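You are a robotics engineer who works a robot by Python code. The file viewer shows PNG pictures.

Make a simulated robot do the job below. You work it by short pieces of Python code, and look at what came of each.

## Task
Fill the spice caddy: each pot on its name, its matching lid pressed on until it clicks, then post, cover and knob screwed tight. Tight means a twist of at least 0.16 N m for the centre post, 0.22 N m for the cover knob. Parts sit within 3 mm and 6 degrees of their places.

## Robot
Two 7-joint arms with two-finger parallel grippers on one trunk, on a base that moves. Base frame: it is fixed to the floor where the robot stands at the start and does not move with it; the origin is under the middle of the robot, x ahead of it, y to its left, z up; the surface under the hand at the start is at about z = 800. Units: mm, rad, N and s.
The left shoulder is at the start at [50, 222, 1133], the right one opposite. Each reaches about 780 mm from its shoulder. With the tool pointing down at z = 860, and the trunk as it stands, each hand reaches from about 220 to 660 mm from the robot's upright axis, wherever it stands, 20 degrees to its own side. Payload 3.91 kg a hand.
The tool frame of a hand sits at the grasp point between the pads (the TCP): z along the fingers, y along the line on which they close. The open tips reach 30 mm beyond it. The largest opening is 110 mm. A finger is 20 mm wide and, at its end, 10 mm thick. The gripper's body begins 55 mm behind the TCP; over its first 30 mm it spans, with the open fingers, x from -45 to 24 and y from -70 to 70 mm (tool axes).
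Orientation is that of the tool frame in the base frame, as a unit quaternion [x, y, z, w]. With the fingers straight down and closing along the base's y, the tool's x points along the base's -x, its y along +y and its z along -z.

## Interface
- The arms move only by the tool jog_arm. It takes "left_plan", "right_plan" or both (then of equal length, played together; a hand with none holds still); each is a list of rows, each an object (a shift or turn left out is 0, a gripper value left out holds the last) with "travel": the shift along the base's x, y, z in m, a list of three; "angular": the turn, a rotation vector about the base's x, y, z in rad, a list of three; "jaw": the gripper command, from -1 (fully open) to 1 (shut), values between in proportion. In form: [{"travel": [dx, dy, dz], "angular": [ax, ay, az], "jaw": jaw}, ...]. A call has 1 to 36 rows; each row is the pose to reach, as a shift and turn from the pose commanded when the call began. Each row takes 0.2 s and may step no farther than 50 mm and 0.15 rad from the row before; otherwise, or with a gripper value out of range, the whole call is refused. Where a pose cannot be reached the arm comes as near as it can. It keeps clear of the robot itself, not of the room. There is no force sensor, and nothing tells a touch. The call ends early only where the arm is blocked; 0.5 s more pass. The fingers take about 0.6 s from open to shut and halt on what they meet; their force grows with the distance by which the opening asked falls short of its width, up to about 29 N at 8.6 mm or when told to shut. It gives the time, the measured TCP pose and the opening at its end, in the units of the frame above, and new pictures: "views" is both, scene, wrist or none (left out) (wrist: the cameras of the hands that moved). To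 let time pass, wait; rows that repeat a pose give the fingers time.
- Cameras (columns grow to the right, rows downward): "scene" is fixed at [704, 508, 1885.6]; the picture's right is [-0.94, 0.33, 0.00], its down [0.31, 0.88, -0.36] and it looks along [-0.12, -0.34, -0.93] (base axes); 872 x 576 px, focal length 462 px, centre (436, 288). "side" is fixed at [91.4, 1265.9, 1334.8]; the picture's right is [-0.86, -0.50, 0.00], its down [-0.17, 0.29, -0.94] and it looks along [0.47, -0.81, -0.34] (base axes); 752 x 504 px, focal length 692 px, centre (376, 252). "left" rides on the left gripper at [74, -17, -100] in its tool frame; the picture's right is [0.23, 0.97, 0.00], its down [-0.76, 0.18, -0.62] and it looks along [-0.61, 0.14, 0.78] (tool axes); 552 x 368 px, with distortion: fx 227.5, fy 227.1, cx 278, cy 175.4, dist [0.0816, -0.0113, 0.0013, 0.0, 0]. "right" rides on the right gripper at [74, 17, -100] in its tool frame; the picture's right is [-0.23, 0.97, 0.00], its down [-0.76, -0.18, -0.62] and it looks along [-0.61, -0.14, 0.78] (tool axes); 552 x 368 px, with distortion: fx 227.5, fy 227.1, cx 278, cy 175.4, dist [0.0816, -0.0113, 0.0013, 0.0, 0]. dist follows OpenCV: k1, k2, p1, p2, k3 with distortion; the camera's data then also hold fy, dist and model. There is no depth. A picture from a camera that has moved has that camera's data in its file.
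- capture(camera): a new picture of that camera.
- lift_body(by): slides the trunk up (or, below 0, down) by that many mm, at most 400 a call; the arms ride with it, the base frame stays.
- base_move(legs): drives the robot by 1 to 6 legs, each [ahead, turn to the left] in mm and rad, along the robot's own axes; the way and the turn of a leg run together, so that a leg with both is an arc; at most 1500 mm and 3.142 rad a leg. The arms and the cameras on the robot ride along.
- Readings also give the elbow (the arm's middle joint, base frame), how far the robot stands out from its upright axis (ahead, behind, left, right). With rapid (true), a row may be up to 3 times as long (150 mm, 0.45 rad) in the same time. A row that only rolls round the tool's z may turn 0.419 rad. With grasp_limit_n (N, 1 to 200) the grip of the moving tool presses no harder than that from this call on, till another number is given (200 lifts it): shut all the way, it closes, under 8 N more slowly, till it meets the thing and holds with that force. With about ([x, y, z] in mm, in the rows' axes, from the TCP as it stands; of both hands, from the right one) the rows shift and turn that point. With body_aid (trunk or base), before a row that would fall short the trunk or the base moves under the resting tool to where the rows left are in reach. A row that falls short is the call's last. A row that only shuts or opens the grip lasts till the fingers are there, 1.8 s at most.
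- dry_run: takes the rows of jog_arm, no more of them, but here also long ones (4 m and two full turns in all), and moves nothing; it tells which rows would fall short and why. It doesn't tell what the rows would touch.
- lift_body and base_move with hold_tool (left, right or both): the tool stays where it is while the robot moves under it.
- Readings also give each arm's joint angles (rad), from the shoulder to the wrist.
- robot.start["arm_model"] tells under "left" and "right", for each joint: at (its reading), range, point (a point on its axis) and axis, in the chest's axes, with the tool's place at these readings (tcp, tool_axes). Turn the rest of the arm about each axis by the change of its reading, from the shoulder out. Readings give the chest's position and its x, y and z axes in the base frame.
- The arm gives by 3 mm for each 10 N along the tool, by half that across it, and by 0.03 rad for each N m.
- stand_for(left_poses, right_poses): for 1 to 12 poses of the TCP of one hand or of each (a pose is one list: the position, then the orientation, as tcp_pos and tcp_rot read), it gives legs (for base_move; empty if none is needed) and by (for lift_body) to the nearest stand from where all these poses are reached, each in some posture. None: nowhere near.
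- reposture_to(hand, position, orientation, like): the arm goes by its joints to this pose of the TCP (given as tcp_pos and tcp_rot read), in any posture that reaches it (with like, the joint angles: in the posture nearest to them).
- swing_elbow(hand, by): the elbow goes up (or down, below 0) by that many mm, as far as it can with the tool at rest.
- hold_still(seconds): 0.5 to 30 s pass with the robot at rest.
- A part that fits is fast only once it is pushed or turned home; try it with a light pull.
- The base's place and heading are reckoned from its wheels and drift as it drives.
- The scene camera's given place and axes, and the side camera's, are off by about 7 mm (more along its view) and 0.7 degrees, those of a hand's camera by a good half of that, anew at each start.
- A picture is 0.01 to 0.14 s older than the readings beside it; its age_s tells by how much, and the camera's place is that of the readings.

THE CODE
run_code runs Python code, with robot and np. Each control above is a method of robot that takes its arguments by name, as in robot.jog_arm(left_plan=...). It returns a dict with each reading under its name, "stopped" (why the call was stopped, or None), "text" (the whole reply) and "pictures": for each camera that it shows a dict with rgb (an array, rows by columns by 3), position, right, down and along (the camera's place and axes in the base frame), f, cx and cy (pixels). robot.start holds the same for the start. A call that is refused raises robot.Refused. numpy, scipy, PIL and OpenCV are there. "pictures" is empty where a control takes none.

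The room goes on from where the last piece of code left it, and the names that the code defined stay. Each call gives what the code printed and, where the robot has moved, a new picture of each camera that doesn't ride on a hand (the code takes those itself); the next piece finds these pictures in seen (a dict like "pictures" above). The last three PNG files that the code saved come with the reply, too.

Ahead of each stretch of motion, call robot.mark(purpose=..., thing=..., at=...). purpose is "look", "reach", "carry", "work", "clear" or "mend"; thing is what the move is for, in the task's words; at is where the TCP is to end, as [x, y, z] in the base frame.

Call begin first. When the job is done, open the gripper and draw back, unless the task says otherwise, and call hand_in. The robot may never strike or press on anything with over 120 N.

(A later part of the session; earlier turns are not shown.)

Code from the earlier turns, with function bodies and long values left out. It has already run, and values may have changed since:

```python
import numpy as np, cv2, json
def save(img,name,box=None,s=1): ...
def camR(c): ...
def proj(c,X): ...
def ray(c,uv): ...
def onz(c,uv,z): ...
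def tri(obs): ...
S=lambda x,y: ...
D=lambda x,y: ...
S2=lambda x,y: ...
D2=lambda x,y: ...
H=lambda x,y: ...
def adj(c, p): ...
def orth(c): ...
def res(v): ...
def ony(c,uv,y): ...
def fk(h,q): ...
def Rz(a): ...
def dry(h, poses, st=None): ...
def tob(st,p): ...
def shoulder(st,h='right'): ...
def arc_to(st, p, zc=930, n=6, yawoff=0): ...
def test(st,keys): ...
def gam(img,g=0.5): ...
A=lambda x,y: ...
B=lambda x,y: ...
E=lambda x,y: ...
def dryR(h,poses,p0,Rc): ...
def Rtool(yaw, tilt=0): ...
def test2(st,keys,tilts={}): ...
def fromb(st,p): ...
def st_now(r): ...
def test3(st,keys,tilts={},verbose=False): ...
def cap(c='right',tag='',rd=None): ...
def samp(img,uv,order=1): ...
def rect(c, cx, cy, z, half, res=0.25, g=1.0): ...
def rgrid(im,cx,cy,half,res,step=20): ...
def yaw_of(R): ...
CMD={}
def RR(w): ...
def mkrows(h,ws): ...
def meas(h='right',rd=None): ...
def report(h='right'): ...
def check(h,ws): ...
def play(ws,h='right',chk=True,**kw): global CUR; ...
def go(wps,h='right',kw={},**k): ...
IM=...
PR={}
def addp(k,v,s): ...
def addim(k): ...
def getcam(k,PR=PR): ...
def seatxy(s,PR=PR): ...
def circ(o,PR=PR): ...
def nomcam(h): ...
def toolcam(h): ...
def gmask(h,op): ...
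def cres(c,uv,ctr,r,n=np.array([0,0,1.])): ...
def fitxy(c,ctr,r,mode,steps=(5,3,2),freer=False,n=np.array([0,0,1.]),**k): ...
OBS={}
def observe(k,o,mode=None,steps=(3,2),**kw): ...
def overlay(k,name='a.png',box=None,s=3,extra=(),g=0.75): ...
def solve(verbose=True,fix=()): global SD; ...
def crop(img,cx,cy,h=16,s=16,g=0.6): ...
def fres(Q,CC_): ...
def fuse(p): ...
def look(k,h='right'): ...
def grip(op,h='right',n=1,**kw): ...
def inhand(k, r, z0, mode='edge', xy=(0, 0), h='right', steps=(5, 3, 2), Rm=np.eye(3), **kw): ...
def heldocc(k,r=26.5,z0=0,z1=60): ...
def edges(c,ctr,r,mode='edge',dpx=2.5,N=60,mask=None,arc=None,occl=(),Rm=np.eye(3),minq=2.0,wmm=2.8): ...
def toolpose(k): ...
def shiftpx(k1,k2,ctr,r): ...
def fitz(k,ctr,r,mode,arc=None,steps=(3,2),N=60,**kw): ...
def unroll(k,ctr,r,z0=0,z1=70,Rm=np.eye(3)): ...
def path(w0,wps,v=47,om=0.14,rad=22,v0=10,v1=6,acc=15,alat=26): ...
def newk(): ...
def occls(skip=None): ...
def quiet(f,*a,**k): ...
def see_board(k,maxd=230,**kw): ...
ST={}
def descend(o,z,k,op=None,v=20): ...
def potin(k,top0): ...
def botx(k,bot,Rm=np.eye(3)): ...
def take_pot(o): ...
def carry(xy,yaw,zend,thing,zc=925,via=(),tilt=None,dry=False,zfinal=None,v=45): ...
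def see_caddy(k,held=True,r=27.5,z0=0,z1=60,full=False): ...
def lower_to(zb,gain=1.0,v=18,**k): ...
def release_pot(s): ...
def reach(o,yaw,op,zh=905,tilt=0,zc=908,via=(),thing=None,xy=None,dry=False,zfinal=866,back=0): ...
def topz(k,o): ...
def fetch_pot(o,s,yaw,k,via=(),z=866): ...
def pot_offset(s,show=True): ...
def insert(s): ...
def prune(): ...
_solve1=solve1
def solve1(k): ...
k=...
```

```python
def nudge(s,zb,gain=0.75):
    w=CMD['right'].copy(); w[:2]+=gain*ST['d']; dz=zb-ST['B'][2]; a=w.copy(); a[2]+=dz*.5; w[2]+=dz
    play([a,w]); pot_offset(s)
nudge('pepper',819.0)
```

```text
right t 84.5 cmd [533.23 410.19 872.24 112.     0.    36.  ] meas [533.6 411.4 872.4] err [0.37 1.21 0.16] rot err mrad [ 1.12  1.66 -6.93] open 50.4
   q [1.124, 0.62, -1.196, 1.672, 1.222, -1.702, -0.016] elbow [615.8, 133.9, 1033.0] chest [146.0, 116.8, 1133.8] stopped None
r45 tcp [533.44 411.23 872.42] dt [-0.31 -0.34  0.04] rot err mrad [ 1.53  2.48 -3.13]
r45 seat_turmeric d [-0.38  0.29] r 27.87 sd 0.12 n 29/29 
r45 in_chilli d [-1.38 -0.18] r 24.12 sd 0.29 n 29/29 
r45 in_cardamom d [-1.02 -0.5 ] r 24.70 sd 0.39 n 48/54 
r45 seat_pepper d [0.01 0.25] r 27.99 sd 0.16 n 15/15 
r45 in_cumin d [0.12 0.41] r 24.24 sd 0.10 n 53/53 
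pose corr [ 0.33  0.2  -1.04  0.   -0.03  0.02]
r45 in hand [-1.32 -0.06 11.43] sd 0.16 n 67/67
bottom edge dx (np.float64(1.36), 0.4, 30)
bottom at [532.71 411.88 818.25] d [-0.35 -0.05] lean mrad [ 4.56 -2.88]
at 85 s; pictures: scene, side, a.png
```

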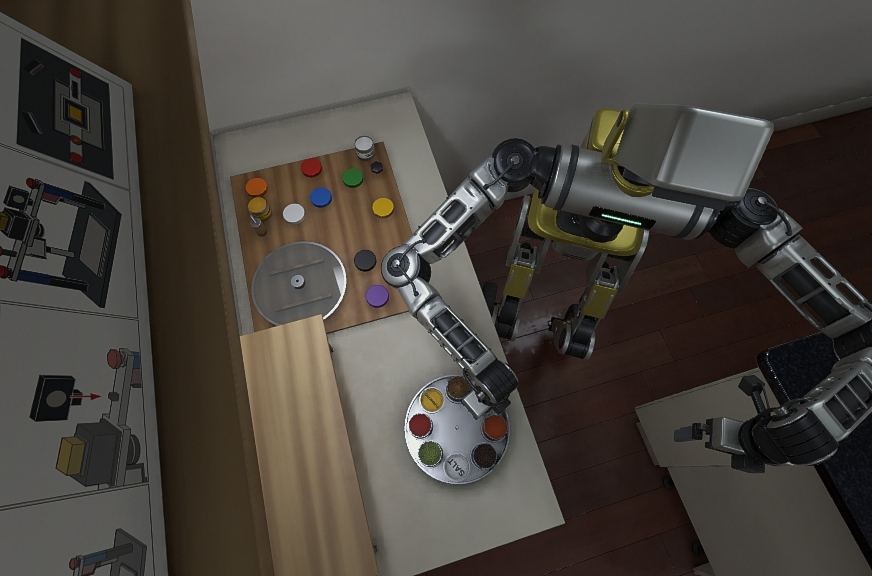

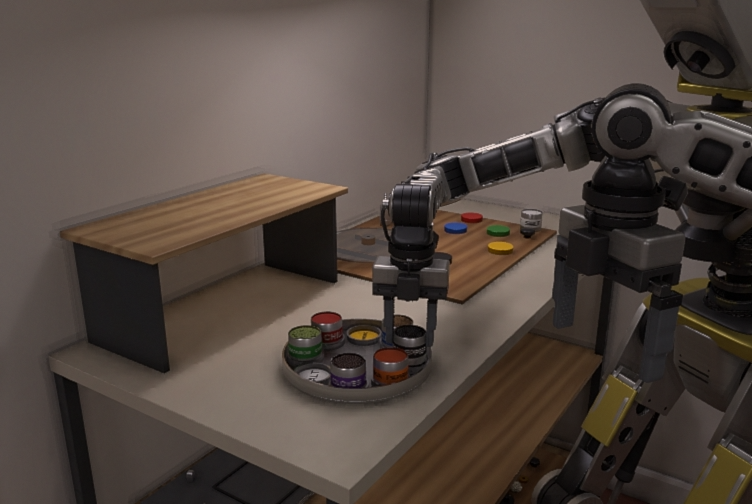

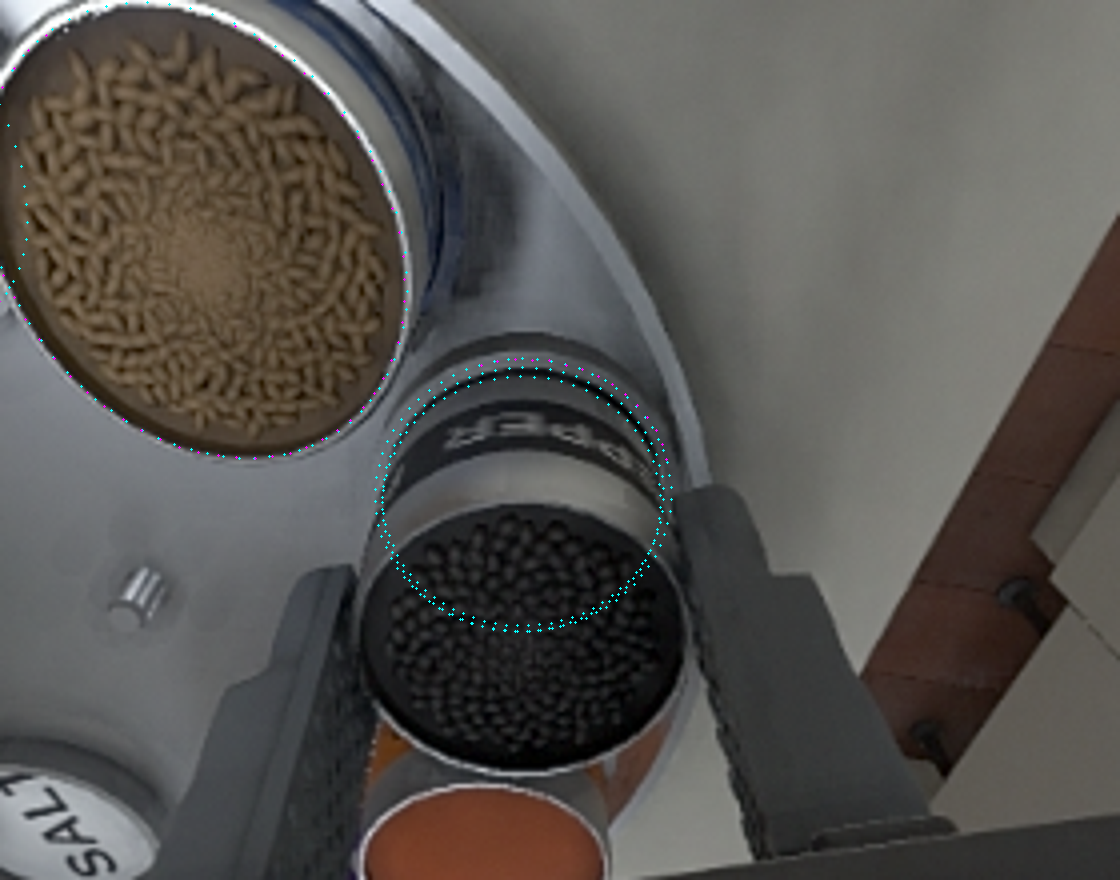

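```python
ST['d']*=0.7
if insert('pepper'):
    release_pot('pepper')
    k=reach('pot_salt',-21,66,via=[(730,-30)])
```

```text
right t 85.6 cmd [532.98 410.16 861.32 112.     0.    36.  ] meas [531.5 410.3 861.9] err [-1.48  0.14  0.58] rot err mrad [ 1.12  1.66 -6.93] open 50.4
   q [1.107, 0.618, -1.204, 1.667, 1.204, -1.682, -0.017] elbow [614.4, 137.0, 1028.8] chest [145.9, 116.7, 1133.8] stopped None
r46 tcp [531.65 410.95 862.02] dt [0.3  1.29 0.23] rot err mrad [ 1.83 -0.58 -3.21]
r46 seat_turmeric d [-0.41 -0.24] r 27.97 sd 0.08 n 26/26 
r46 in_chilli d [-0.95 -0.69] r 24.49 sd 0.33 n 22/22 
r46 in_cardamom d [-0.93 -0.16] r 24.58 sd 0.25 n 40/45 
r46 seat_pepper d [-0.23 -0.35] r 27.98 sd 0.33 n 22/22 
r46 in_cumin d [-0.24 -0.15] r 24.29 sd 0.10 n 53/53 
pose corr [-0.1   0.38 -0.51  0.01 -0.01  0.04]
r46 in hand [-1.25 -0.04 11.33] sd 0.15 n 64/67
bottom edge dx (np.float64(1.45), 0.21, 27)
bottom at [531.37 412.1  807.58] d [ 0.98 -0.26] lean mrad [ 2.06 -3.04]
height above floor 0.06072631681456642
right t 86.3 cmd [532.98 410.16 861.32 112.     0.    62.  ] meas [531.2 410.4 861.4] err [-1.78  0.24  0.08] rot err mrad [0.   0.   0.28] open 61.4
   q [1.108, 0.616, -1.208, 1.665, 1.203, -1.682, -0.021] elbow [616.2, 135.3, 1025.5] chest [145.9, 116.7, 1133.7] stopped None
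r47 tcp [530.4  411.22 861.93] dt [-1.6   1.65  1.06] rot err mrad [ 1.02 -1.7   2.25]
r47 seat_turmeric d [-1.13  0.53] r 28.04 sd 0.12 n 27/27 
r47 in_chilli d [-1.26  0.39] r 24.49 sd 0.28 n 22/22 
r47 in_cardamom d [-0.99  1.2 ] r 24.89 sd 0.33 n 40/42 
r47 in_paprika d [-1.64  1.38] r 24.51 sd 0.15 n 13/22 DROPPED
r47 in_pepper d [-2.22  0.39] r 24.39 sd 0.18 n 53/55 
r47 in_cumin d [-1.11  0.54] r 24.47 sd 0.10 n 53/53 
pose corr [-1.29 -0.61 -0.01  0.01 -0.05  0.04]
caddy [607.89 445.71 -65.87] +- [0.11 0.12 0.03]
cgeo [ 82.94 815.49  28.   827.   117.  ] +- [0.06 0.76 0.02 8.   4.  ]
igeo [851.53] +- [0.76]
in_pepper [531.26 411.8 ] +- [0.18 0.18]
off seat [-0.94 -0.01]
right t 91.4 cmd [ 596.51 -342.93  905.    -21.      0.     66.  ] meas [ 596.2 -342.4  904.9] err [-0.31  0.53 -0.1 ] rot err mrad [-1.24  4.3  -3.56] open 65.0
   q [0.927, 2.557, -2.028, 1.548, 2.299, -0.88, -0.073] elbow [395.7, -228.2, 1268.3] chest [145.6, 116.2, 1133.1] stopped None
r48 tcp [ 596.06 -342.03  904.94] dt [-0.28  0.74  0.07] rot err mrad [-0.56  2.43 -1.56]
r48 pot_salt d [ 0.93 -2.4 ] r 24.77 sd 0.39 n 48/54 
r48 lid_green d [ 0.76 -0.19] r 27.88 sd 0.34 n 34/38 
r48 lid_blue d [ 0.95 -0.04] r 28.22 sd 0.18 n 42/42 
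part in tool frame [-2.15 -2.5  48.97] seen
at 91 s; pictures: scene, side, a.png, b.png
```

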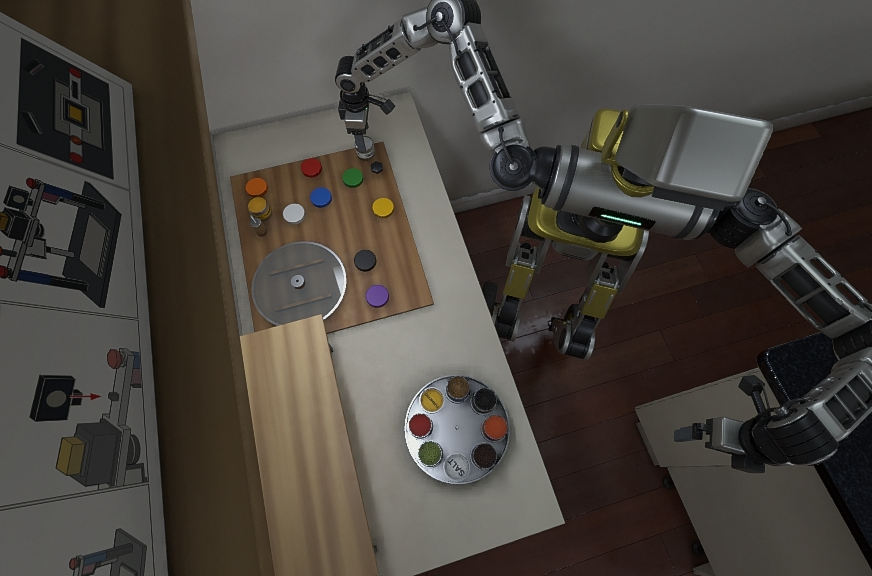

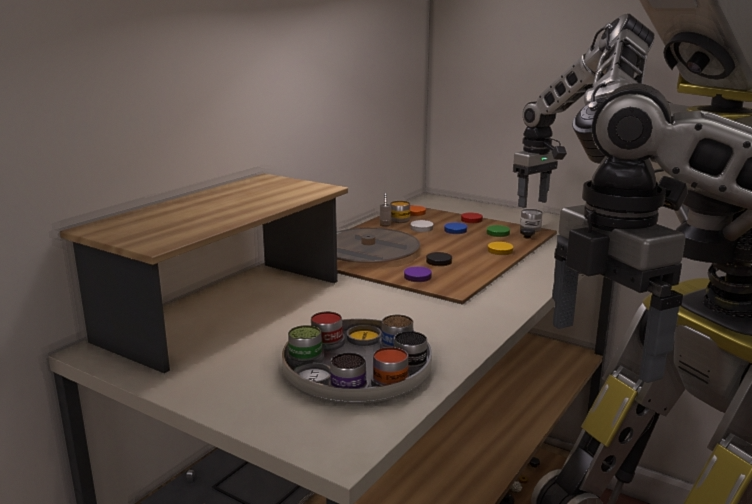

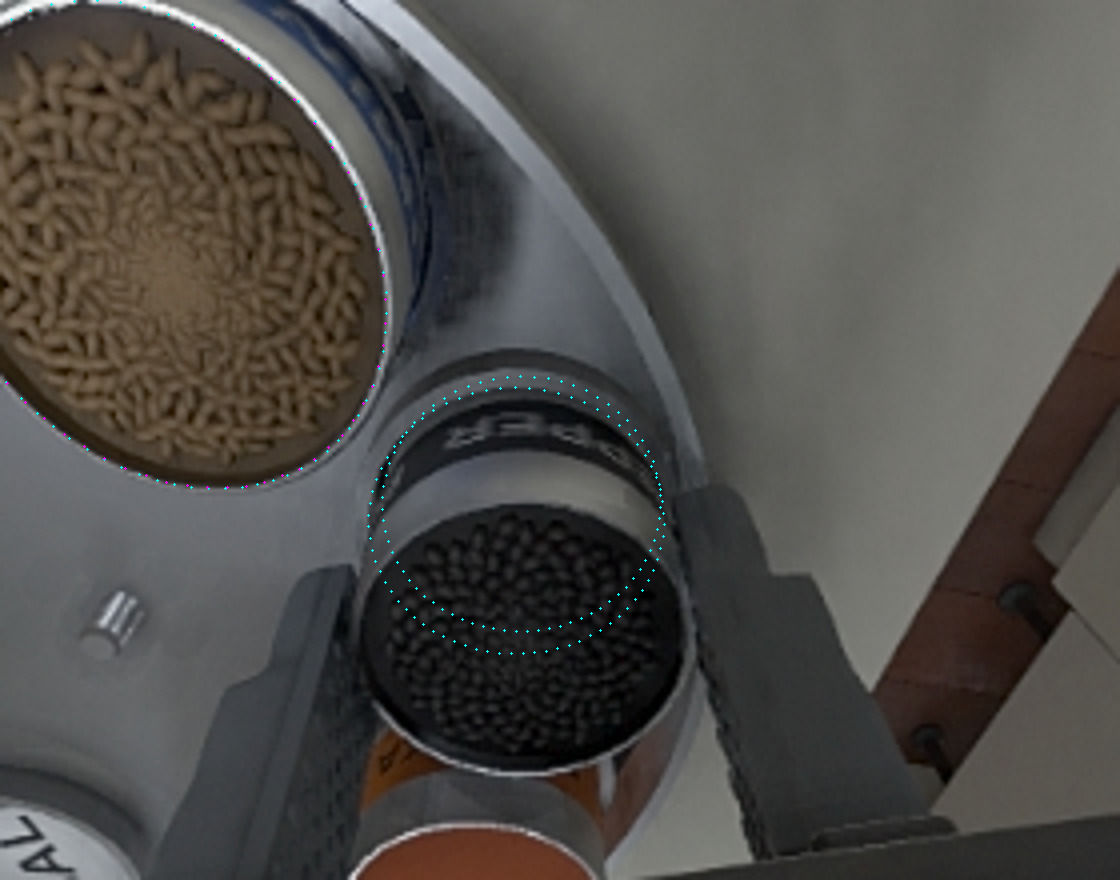

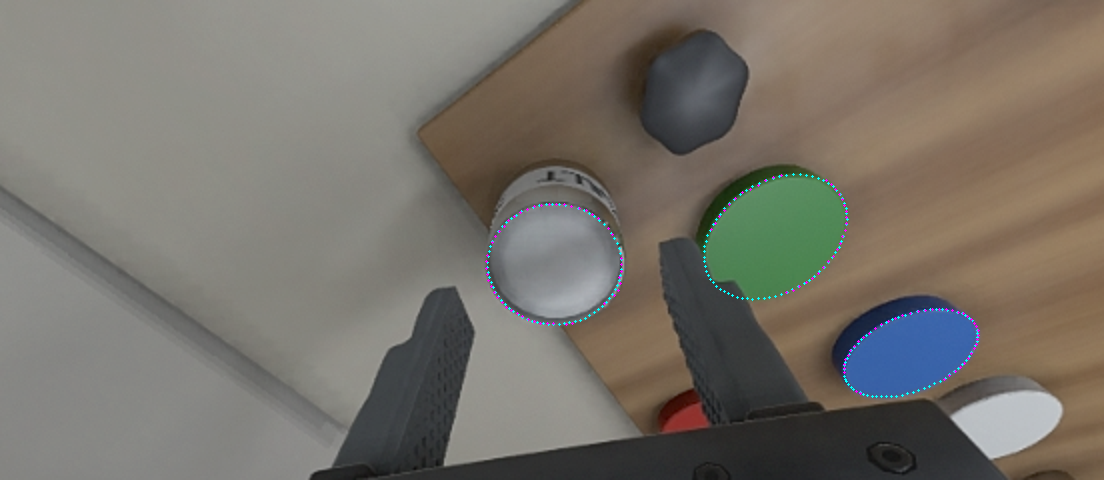

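```python
def fetch_pot(o,s,yaw,k,via=(),z=866):
    k=descend(o,z,k); t,Rt=toolpose(k); overlay(k,'b.png',(150,0,430,220),4); assert np.abs((Rt.T@(circ(o)[0]-t))[:2]).max()<2.4
    take_pot(o)
    w=CMD['right'].copy(); w[3]=yaw; off=RR(w)@ST['bot']
    carry(seatxy(s)-off[:2]+[.8,-.6],yaw,921,s+' pot',zc=926,via=via); pot_offset(s,False)
    lower_to(821.0,gain=0.6); pot_offset(s)
fetch_pot('pot_salt','salt',-18,k,via=[(740,-30)])
```

```text
right t 92.4 cmd [ 597.25 -345.64  866.    -21.      0.     66.  ] meas [ 595.6 -343.5  865.2] err [-1.65  2.14 -0.8 ] rot err mrad [-1.24  4.3  -3.56] open 65.0
   q [1.009, 2.494, -2.119, 1.511, 2.265, -0.813, -0.061] elbow [406.6, -240.3, 1242.5] chest [145.7, 116.1, 1133.1] stopped None
r49 tcp [ 595.95 -344.07  865.71] dt [ 0.69 -1.15  1.03] rot err mrad [-1.87  4.02 -0.84]
r49 pot_salt d [-0.71 -0.86] r 24.67 sd 0.36 n 48/52 
r49 lid_green d [-0.68 -0.85] r 27.99 sd 0.20 n 33/37 
r49 lid_blue d [-0.97 -0.79] r 27.90 sd 0.14 n 14/14 DROPPED
part in tool frame [-0.71 -1.47 10.01]
right t 93.0 cmd [ 597.25 -345.64  866.    -21.      0.     36.  ] meas [ 595.6 -343.4  865.3] err [-1.65  2.24 -0.7 ] rot err mrad [-1.6   2.33 -3.56] open 51.0
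   q [1.009, 2.494, -2.119, 1.511, 2.265, -0.813, -0.063] elbow [406.6, -240.3, 1242.5] chest [145.6, 116.1, 1133.1] stopped None
r50 tcp [ 595.97 -343.99  865.81] dt [ 0.73 -1.19  1.03] rot err mrad [-1.44  3.73 -0.57]
r50 in hand [-0.33 -0.37  9.68] sd 0.36 n 63/65
bottom in tool [-0.47 -0.26 53.68] bottom edge dx (np.float64(0.04), 0.3, 30)
Traceback (most recent call last):
  File "code46", line 8, in <module>
    fetch_pot('pot_salt','salt',-18,k,via=[(740,-30)])
    ~~~~~~~~~^^^^^^^^^^^^^^^^^^^^^^^^^^^^^^^^^^^^^^^^^
  File "code46", line 6, in fetch_pot
    carry(seatxy(s)-off[:2]+[.8,-.6],yaw,921,s+' pot',zc=926,via=via); pot_offset(s,False)
    ~~~~~^^^^^^^^^^^^^^^^^^^^^^^^^^^^^^^^^^^^^^^^^^^^^^^^^^^^^^^^^^^^
  File "code34", line 30, in carry
    return play(ws)
  File "code16", line 42, in play
    if tx!='every row is in reach': raise RuntimeError(tx)
                                    ^^^^^^^^^^^^^^^^^^^^^^
RuntimeError: right hand would fall short: row 22, 23, 24, 25, 26 (row 22: joint 1, 2 at its end (1 is at the shoulder); short by 28.0 mm and 0.0 rad; another posture of the arm reaches the last pose; with body_aid the robot looks for a place from which the rows are in reach)
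at 93 s; pictures: scene, side, b.png
```

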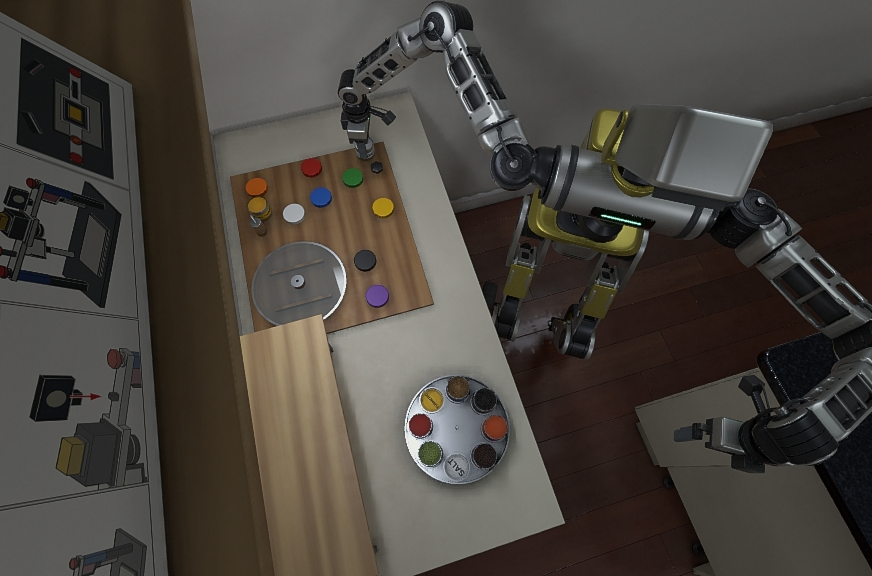

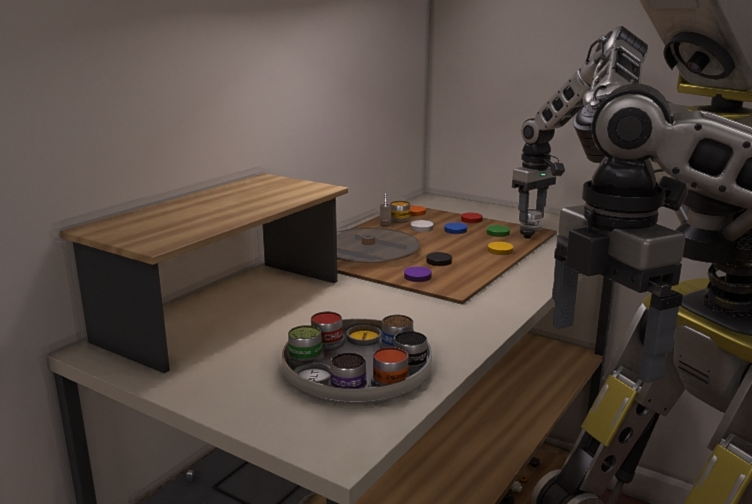

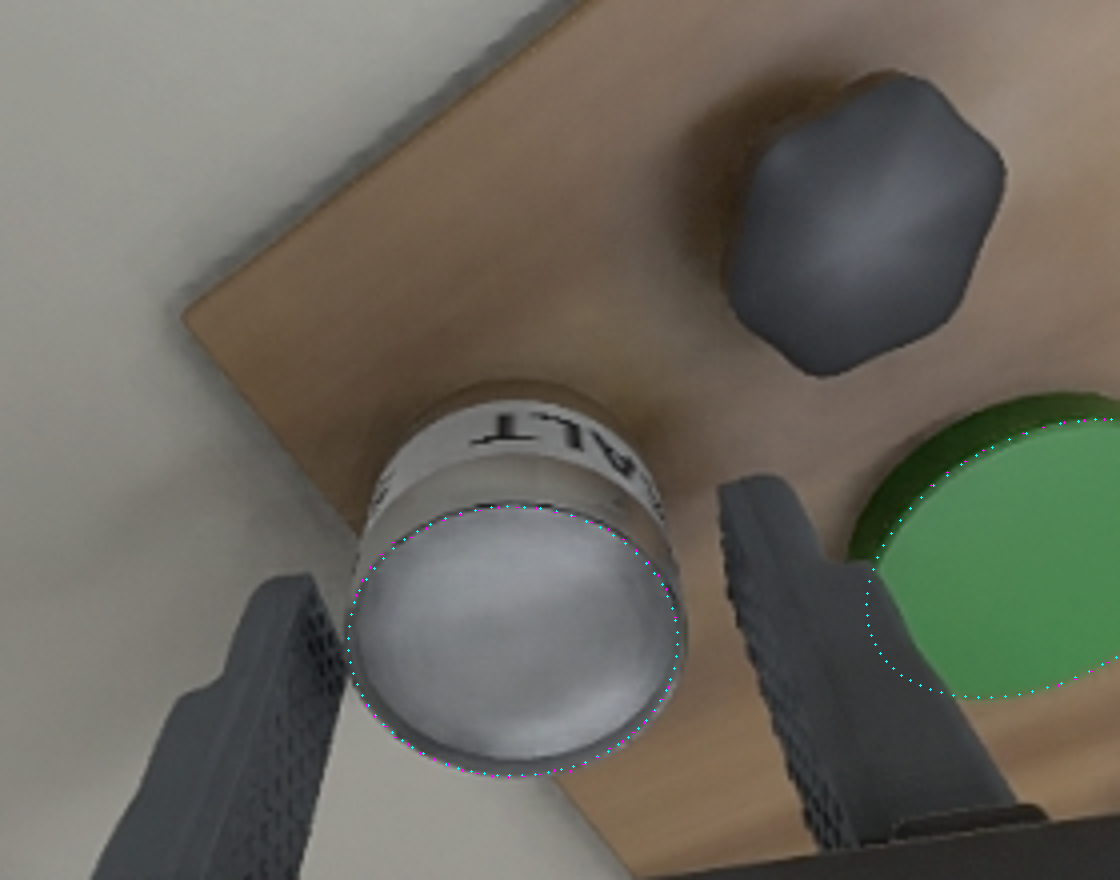

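```python
w=CMD['right'].copy(); w[3]=-18; off=RR(w)@ST['bot']; tg=seatxy('salt')-off[:2]+[.8,-.6]
for via in ([],[(660,-100)],[(700,-250),(700,100)],[(760,-230),(720,100)],[(800,-200),(720,150)],[(830,-120),(700,150)],[(680,-200),(620,100)],[(780,-30)],[(850,-30),(690,200)]):
    for v in (45,):
        print(via,v,end=' '); carry(tg,-18,921,'salt pot',zc=926,via=via,dry=True,v=v)
```

```text
[] 45 25 right hand would fall short: row 9, 10, 21, 22, 23, 24, 25 (row 9: joint 2, 5 at its end (1 is at the shoulder); short by 46.0 mm and 0.035 rad; another posture of the arm reaches the last pose; with body_aid the robot looks for a place from which the rows are in reach)
[(660, -100)] 45 26 right hand would fall short: row 22, 23, 24, 25, 26 (row 22: joint 1, 2 at its end (1 is at the shoulder); short by 28.0 mm and 0.0 rad; another posture of the arm reaches the last pose; with body_aid the robot looks for a place from which the rows are in reach)
[(700, -250), (700, 100)] 45 26 right hand would fall short: row 22, 23, 24, 25, 26 (row 22: joint 1, 2 at its end (1 is at the shoulder); short by 26.0 mm and 0.0 rad; another posture of the arm reaches the last pose; with body_aid the robot looks for a place from which the rows are in reach)
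[(760, -230), (720, 100)] 45 27 right hand would fall short: row 23, 24, 25, 26, 27 (row 23: joint 1, 2 at its end (1 is at the shoulder); short by 28.0 mm and 0.0 rad; another posture of the arm reaches the last pose; with body_aid the robot looks for a place from which the rows are in reach)
[(800, -200), (720, 150)] 45 27 right hand would fall short: row 23, 24, 25, 26, 27 (row 23: joint 1, 2 at its end (1 is at the shoulder); short by 26.0 mm and 0.0 rad; another posture of the arm reaches the last pose; with body_aid the robot looks for a place from which the rows are in reach)
[(830, -120), (700, 150)] 45 27 right hand would fall short: row 23, 24, 25, 26, 27 (row 23: joint 1, 2 at its end (1 is at the shoulder); short by 23.0 mm and 0.0 rad; another posture of the arm reaches the last pose; with body_aid the robot looks for a place from which the rows are in reach)
[(680, -200), (620, 100)] 45 26 right hand would fall short: row 22, 23, 24, 25, 26 (row 22: joint 1, 2 at its end (1 is at the shoulder); short by 26.0 mm and 0.0 rad; another posture of the arm reaches the last pose; with body_aid the robot looks for a place from which the rows are in reach)
[(780, -30)] 45 26 right hand would fall short: row 22, 23, 24, 25, 26 (row 22: joint 1, 2 at its end (1 is at the shoulder); short by 29.0 mm and 0.0 rad; another posture of the arm reaches the last pose; with body_aid the robot looks for a place from which the rows are in reach)
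[(850, -30), (690, 200)] 45 27 right hand would fall short: row 23, 24, 25, 26, 27 (row 23: joint 1, 2 at its end (1 is at the shoulder); short by 23.0 mm and 0.0 rad; another posture of the arm reaches the last pose; with body_aid the robot looks for a place from which the rows are in reach)
at 93 s; pictures: scene, side
```

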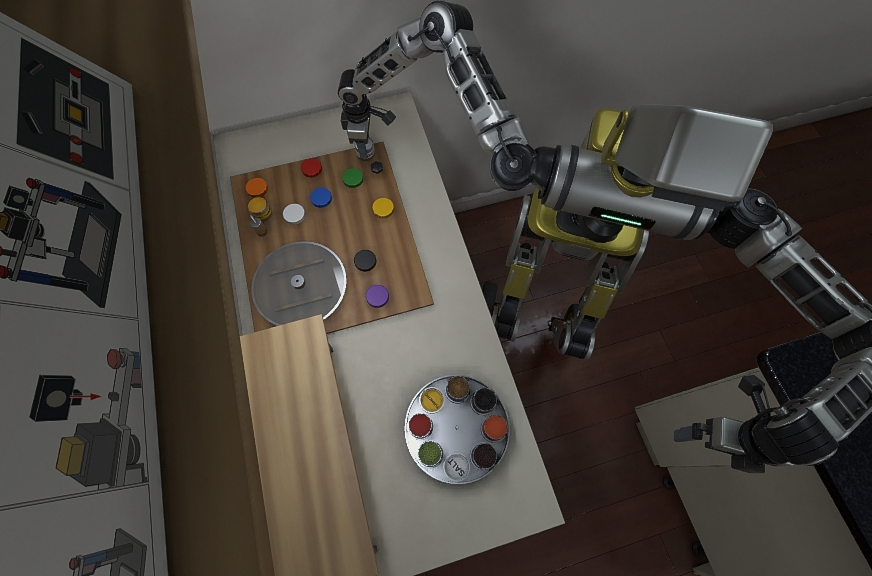

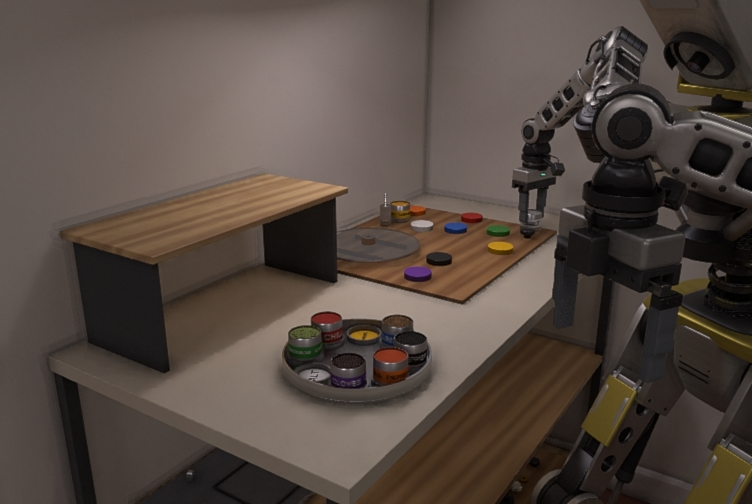

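```python
w0=CMD['right'].copy()
def tryw(wps,rad,**k):
    ws=path(w0,[[*p,0,36] for p in wps],rad=rad,acc=12,v1=4,**k); tx=check('right',ws[:36]); print(len(ws),tx[:130]); return ws
for z1 in(890,):
  for (vx,vy,vz) in [(740,-200,892),(780,-150,900),(700,-100,892),(820,-250,900),(850,-150,905)]:
    for yaw in(-21,20):
        print(vx,vy,vz,yaw,end=' '); tryw([[w0[0],w0[1],z1,-21],[vx,vy,vz,yaw],[690,250,926,-18],[*tg,926,-18]],[12,150,150,20],v=45)
```

```text
740 -200 892 -21 25 every row is in reach
740 -200 892 20 26 every row is in reach
780 -150 900 -21 26 every row is in reach
780 -150 900 20 26 every row is in reach
700 -100 892 -21 25 every row is in reach
700 -100 892 20 25 every row is in reach
820 -250 900 -21 27 every row is in reach
820 -250 900 20 27 every row is in reach
850 -150 905 -21 27 every row is in reach
850 -150 905 20 27 every row is in reach
at 93 s; pictures: scene, side
```

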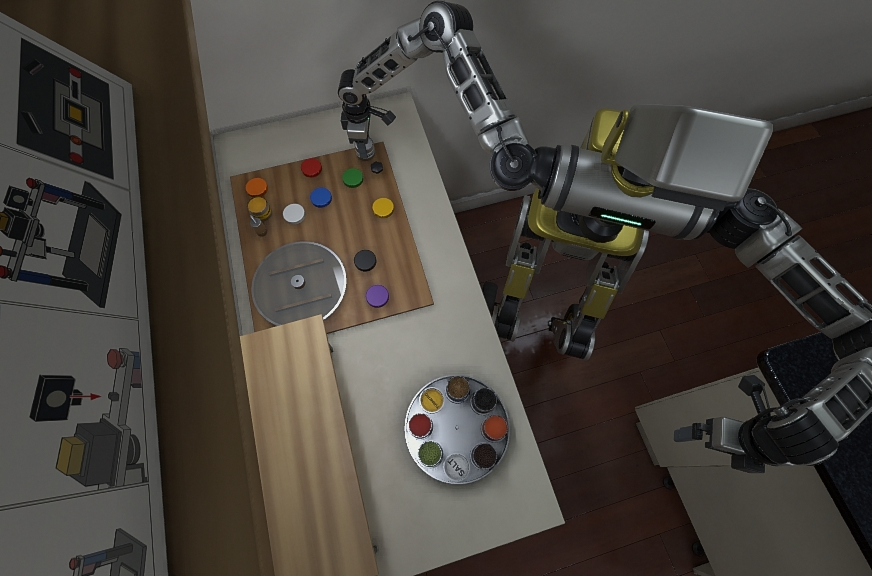

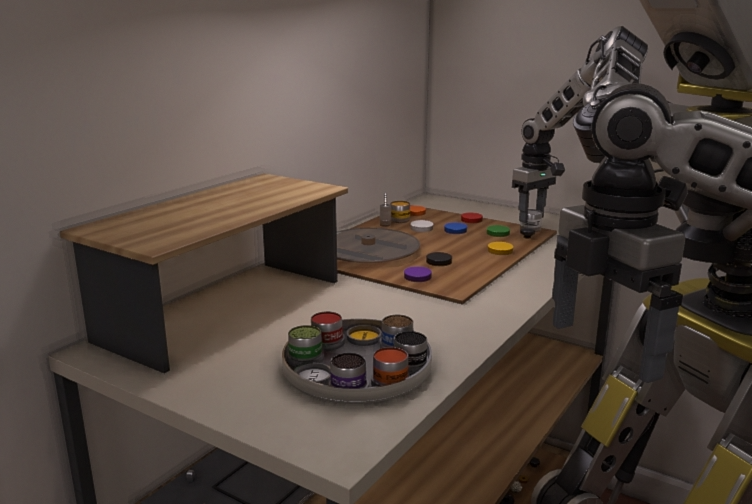

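```python
robot.mark(purpose='carry',thing='salt pot',at=[float(tg[0]),float(tg[1]),861.])
ws=tryw([[w0[0],w0[1],892,-21],[740,-200,895,-20],[690,250,926,-18],[*tg,923,-18]],[12,150,150,20],v=45)
play(ws); pot_offset('salt',False); lower_to(821.0,gain=0.6); pot_offset('salt')
```

```text
26 every row is in reach
right t 99.0 cmd [637.87 523.   923.   -18.     0.    36.  ] meas [637.2 522.3 923.8] err [-0.67 -0.7   0.8 ] rot err mrad [ 3.95 -0.63 -1.02] open 51.0
   q [1.367, 0.222, -1.044, 0.696, 1.07, -1.707, 1.676] elbow [561.8, 244.9, 1084.2] chest [145.6, 116.2, 1133.0] stopped None
r51 tcp [637.54 522.77 923.63] dt [ 0.69  0.94 -0.34] rot err mrad [ 2.75 -0.98  0.35]
r51 seat_turmeric d [ 0.45 -0.32] r 28.00 sd 0.17 n 44/49 
r51 in_cloves d [ 0.29 -0.12] r 24.56 sd 0.26 n 39/44 
r51 in_paprika d [ 0.08 -0.17] r 24.49 sd 0.20 n 23/32 
r51 in_pepper d [ 0.26 -0.45] r 24.50 sd 0.26 n 57/60 
r51 in_cumin d [ 0.24 -0.54] r 24.43 sd 0.20 n 56/59 
pose corr [-0.08 -0.31  0.15  0.01 -0.01  0.02]
r51 in hand [-0.01  0.84  9.28] sd 0.28 n 54/62
bottom edge dx (np.float64(-0.11), 0.14, 29)
bottom at [637.69 523.21 869.82] d [-0.26 -0.  ] lean mrad [-4.47 -4.6 ]
right t 100.3 cmd [637.72 523.   874.18 -18.     0.    36.  ] meas [637.7 521.8 875.5] err [-0.02 -1.2   1.32] rot err mrad [ 4.26  1.35 -1.02] open 51.0
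   q [1.292, 0.202, -1.049, 0.649, 1.038, -1.613, 1.651] elbow [556.6, 244.7, 1059.3] chest [145.7, 116.1, 1133.0] stopped None
r52 tcp [637.33 522.97 875.63] dt [-0.74  2.35  0.27] rot err mrad [ 4.31  1.02 -0.32]
r52 seat_turmeric d [ 0.16 -1.28] r 28.09 sd 0.15 n 45/49 
r52 in_cloves d [ 0.09 -0.32] r 24.89 sd 0.38 n 40/45 
r52 in_paprika d [-0.42 -0.64] r 24.54 sd 0.11 n 22/27 
r52 in_pepper d [-0.29 -1.32] r 24.53 sd 0.21 n 23/23 
r52 in_cumin d [-0.12 -1.9 ] r 24.67 sd 0.21 n 45/45 
pose corr [ 0.   -0.57  0.97  0.01  0.03 -0.01]
r52 in hand [0.53 0.57 7.99] sd 0.37 n 51/63
bottom edge dx (np.float64(-0.14), 0.11, 29)
bottom at [637.45 523.42 821.68] d [-0.02 -0.21] lean mrad [-2.65 -6.18]
at 100 s; pictures: scene, side, a.png
```

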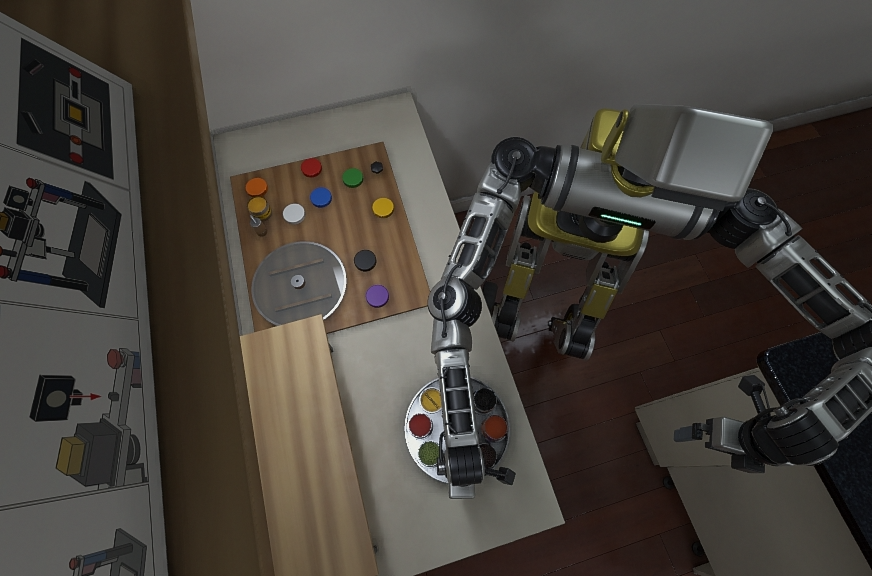

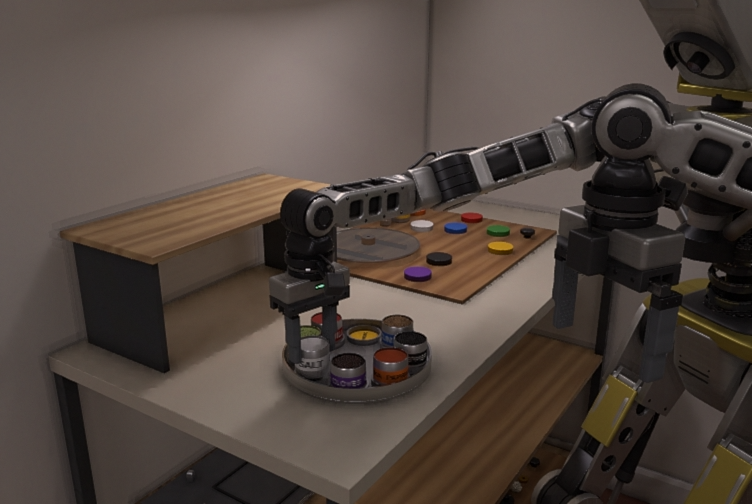

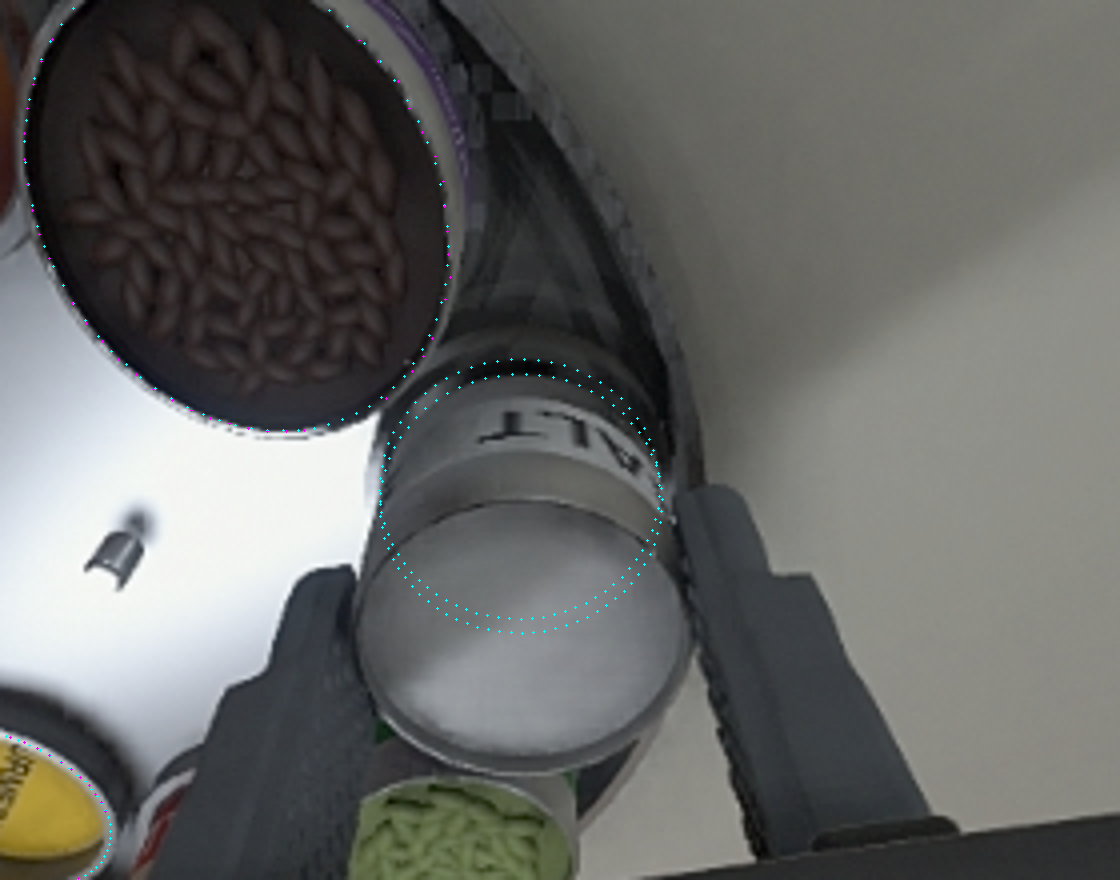

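```python
if insert('salt'):
    release_pot('salt')
print(PR['pot_turmeric'],SD.get('pot_turmeric'),PR['pt_post_sh'],PR['pt_post_tip'],PR['pt_post_bot'])
def leanxy(o_xy,zg,yaw,tilt,d=20.4): return np.r_[o_xy,zg]-d*Rtool(np.radians(yaw),np.radians(tilt))[:,2]
G=leanxy(PR['pot_turmeric'],846,-58,20); print(G)
w=CMD['right']
wps=[[w[0],w[1],908,w[3],0,62],[740,60,915,-38,10,62],[G[0]-15,G[1],932,-58,20,62]]
ws=path(w,wps,rad=[20,200,20],acc=12,v1=4); print(len(ws),check('right',ws+[np.r_[G[:2],900,-58,20,62],np.r_[G,-58,20,62]]))
save(np.hstack([gam(IM['r40']['rgb'][150:230,260:380],.7),gam(IM['r41']['rgb'][150:230,260:380],.7)]),'b.png',None,6)
```

```text
right t 101.3 cmd [637.7  522.79 859.89 -18.     0.    36.  ] meas [637.  523.  862.7] err [-0.7   0.21  2.81] rot err mrad [ 4.26  1.35 -1.02] open 51.0
   q [1.276, 0.192, -1.049, 0.625, 1.031, -1.587, 1.639] elbow [551.4, 245.0, 1058.7] chest [145.3, 115.9, 1133.1] stopped None
r53 tcp [637.07 523.16 862.25] dt [ 0.14  0.33 -0.9 ] rot err mrad [ 3.12  1.16 -0.37]
r53 seat_turmeric d [ 0.   -0.56] r 28.04 sd 0.13 n 47/49 
r53 in_cloves d [0.04 0.01] r 24.78 sd 0.23 n 41/48 
r53 in_paprika d [-0.26 -0.13] r 24.52 sd 0.13 n 20/25 DROPPED
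r53 in_pepper d [-0.12 -0.71] r 24.50 sd 0.17 n 15/15 DROPPED
r53 in_cumin d [-0.27 -0.95] r 24.74 sd 0.22 n 37/37 
pose corr [-0.2  -0.31  0.67 -0.01  0.01 -0.03]
r53 in hand [1.22 0.56 7.19] sd 0.42 n 54/63
bottom edge dx (np.float64(0.85), 0.48, 29)
bottom at [636.86 523.37 809.12] d [ 0.58 -0.16] lean mrad [-2.62 -4.55]
height above floor 1.5398584677050167
right t 101.9 cmd [637.7  522.79 859.89 -18.     0.    62.  ] meas [636.2 523.  860.2] err [-1.5   0.21  0.31] rot err mrad [ 3.95 -0.63 -1.02] open 61.5
   q [1.274, 0.19, -1.049, 0.621, 1.03, -1.583, 1.639] elbow [550.6, 248.1, 1058.8] chest [145.6, 116.1, 1133.0] stopped None
r54 tcp [636.84 523.03 859.72] dt [ 1.28  0.07 -0.96] rot err mrad [2.65 0.9  2.52]
r54 seat_turmeric d [-0.01  0.04] r 27.98 sd 0.13 n 36/38 
r54 in_salt d [0.56 0.  ] r 25.04 sd 0.41 n 44/51 DROPPED
r54 in_cloves d [-0.25 -0.13] r 24.68 sd 0.28 n 43/49 
r54 in_paprika d [-0.35 -0.23] r 24.51 sd 0.18 n 20/25 DROPPED
r54 in_pepper d [ 0.02 -0.46] r 24.50 sd 0.13 n 13/13 DROPPED
r54 in_cumin d [-0.05 -0.2 ] r 24.54 sd 0.24 n 35/35 
pose corr [ 0.2  -0.03  0.31 -0.03 -0.05  0.02]
caddy [607.89 445.74 -65.88] +- [0.1  0.1  0.03]
cgeo [ 82.95 815.57  28.01 827.   117.  ] +- [0.05 0.76 0.02 8.   4.  ]
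igeo [851.65] +- [0.76]
in_salt [637.44 523.21] +- [1. 1.]
off seat [-0.01 -0.03]
[ 911.29 -242.58] [0.77 1.08] [ 924.35 -189.09  860.96] [ 924.21 -187.36  894.11] [ 925.45 -190.24  810.28]
[ 907.59 -236.67  865.17]
23 every row is in reach
at 102 s; pictures: scene, side, a.png, b.png
```

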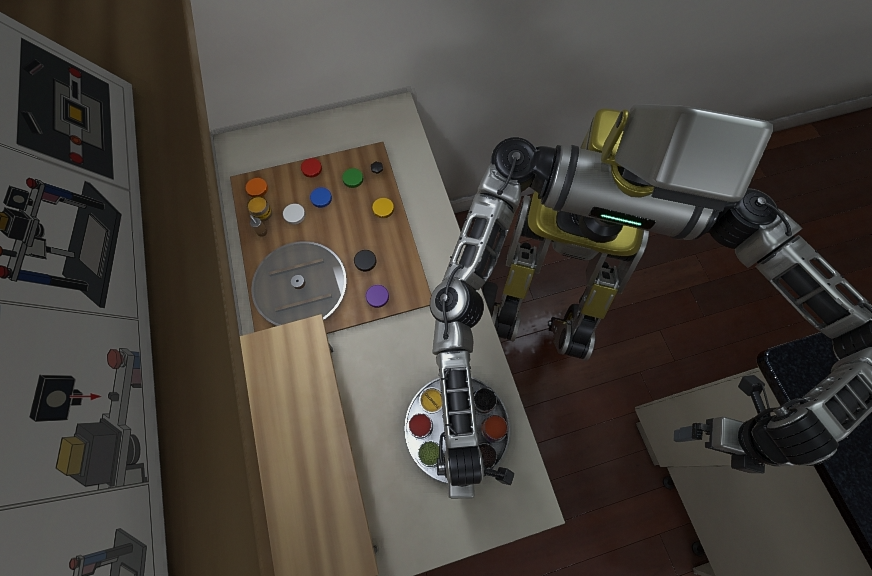

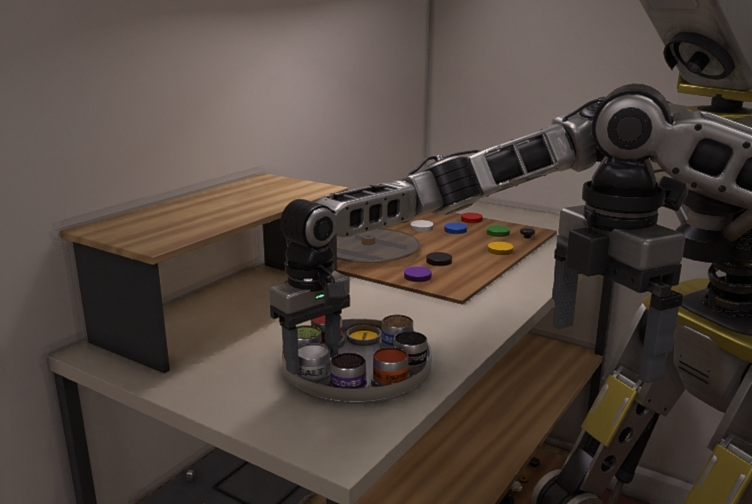

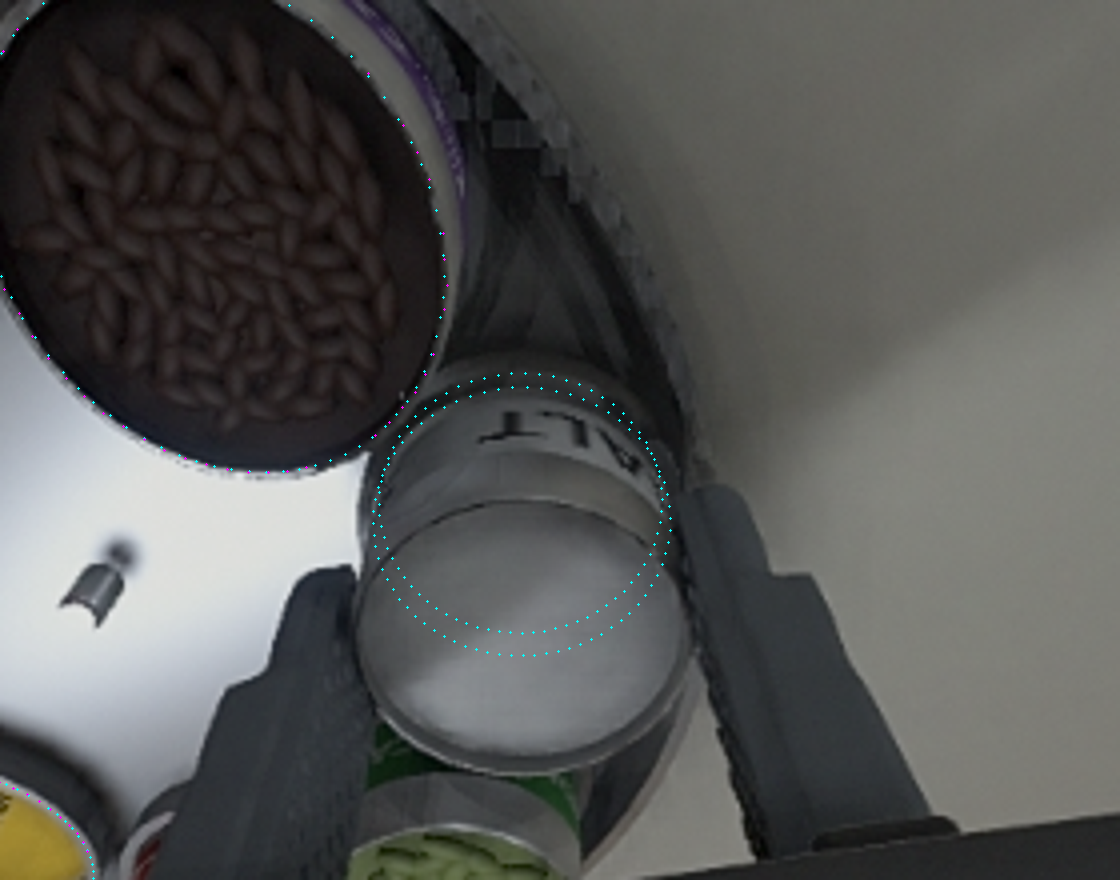

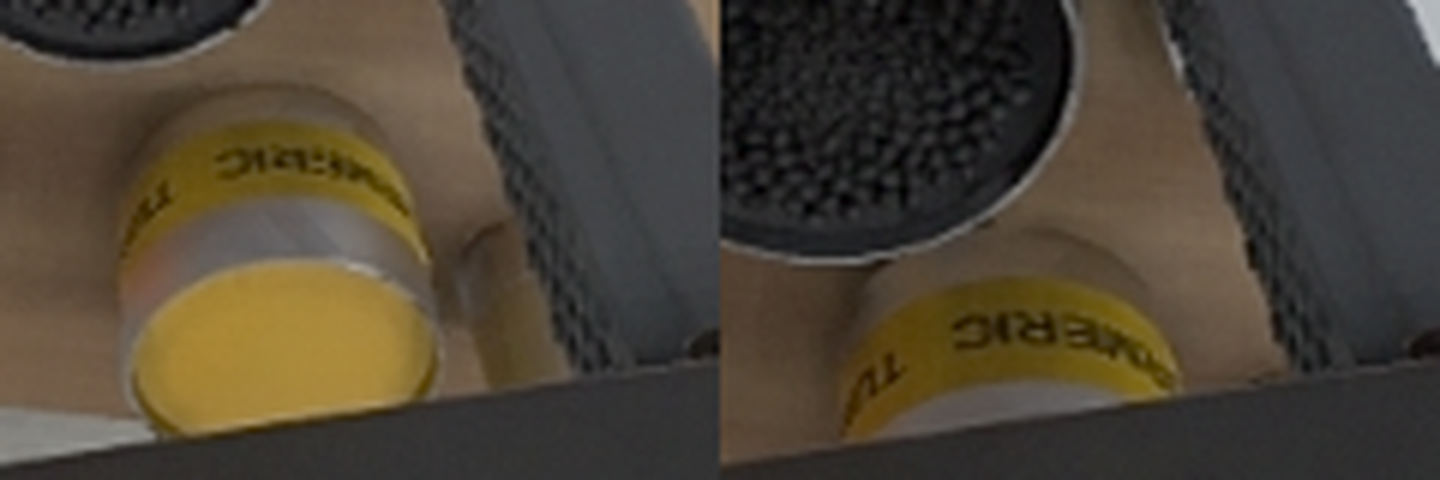

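```python
wps=[[w[0],w[1],908,w[3],0,62],[740,-110,925,-48,15,62],[G[0],G[1]-2,938,-58,20,62]]
robot.mark(purpose='reach',thing='turmeric pot',at=[float(v) for v in G])
play(path(w,wps,rad=[20,250,20],acc=12,v1=4))
k=newk(); look(k); see_board(k); solve(['pot_turmeric','lid_orange','lid_white','he_right'])
overlay(k,'a.png',(100,0,460,230),4,extra=[(PR['pt_post_sh'],13),(PR['pt_post_tip'],3),(PR['pt_post_bot'],13)])
```

```text
right t 107.1 cmd [ 907.59 -238.67  938.    -58.     20.     62.  ] meas [ 905.5 -240.2  936.3] err [-2.09 -1.53 -1.7 ] rot err mrad [ 5.05 -2.81  4.12] open 61.5
   q [0.784, 1.768, -1.244, 0.763, 1.696, -1.182, 1.047] elbow [588.4, -147.3, 1165.9] chest [145.6, 116.1, 1133.4] stopped None
r55 tcp [ 905.86 -239.41  937.21] dt [0.72 1.59 1.82] rot err mrad [3.91 0.16 5.49]
r55 pot_turmeric d [ 0.83 -0.52] r 23.17 sd 0.42 n 48/57 DROPPED
r55 lid_red d [ 1.46 -0.57] r 27.97 sd 0.31 n 58/60 
r55 lid_blue d [ 1.82 -0.51] r 27.93 sd 0.22 n 15/15 DROPPED
r55 lid_white d [ 1.19 -0.43] r 27.93 sd 0.17 n 18/18 DROPPED
r55 lid_orange d [ 1.03 -0.33] r 28.15 sd 0.18 n 56/57 
he_right [-0.72 -2.08 -2.47 -0.07 -0.24  0.09] +- [0.1  0.43 0.55 0.02 0.02 0.02]
pot_turmeric [ 911.48 -242.63] +- [0.77 1.07]
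lid_white [ 831.94 -212.13] +- [0.28 0.29]
lid_orange [ 910.33 -325.1 ] +- [0.32 0.28]
at 107 s; pictures: scene, side, a.png
```

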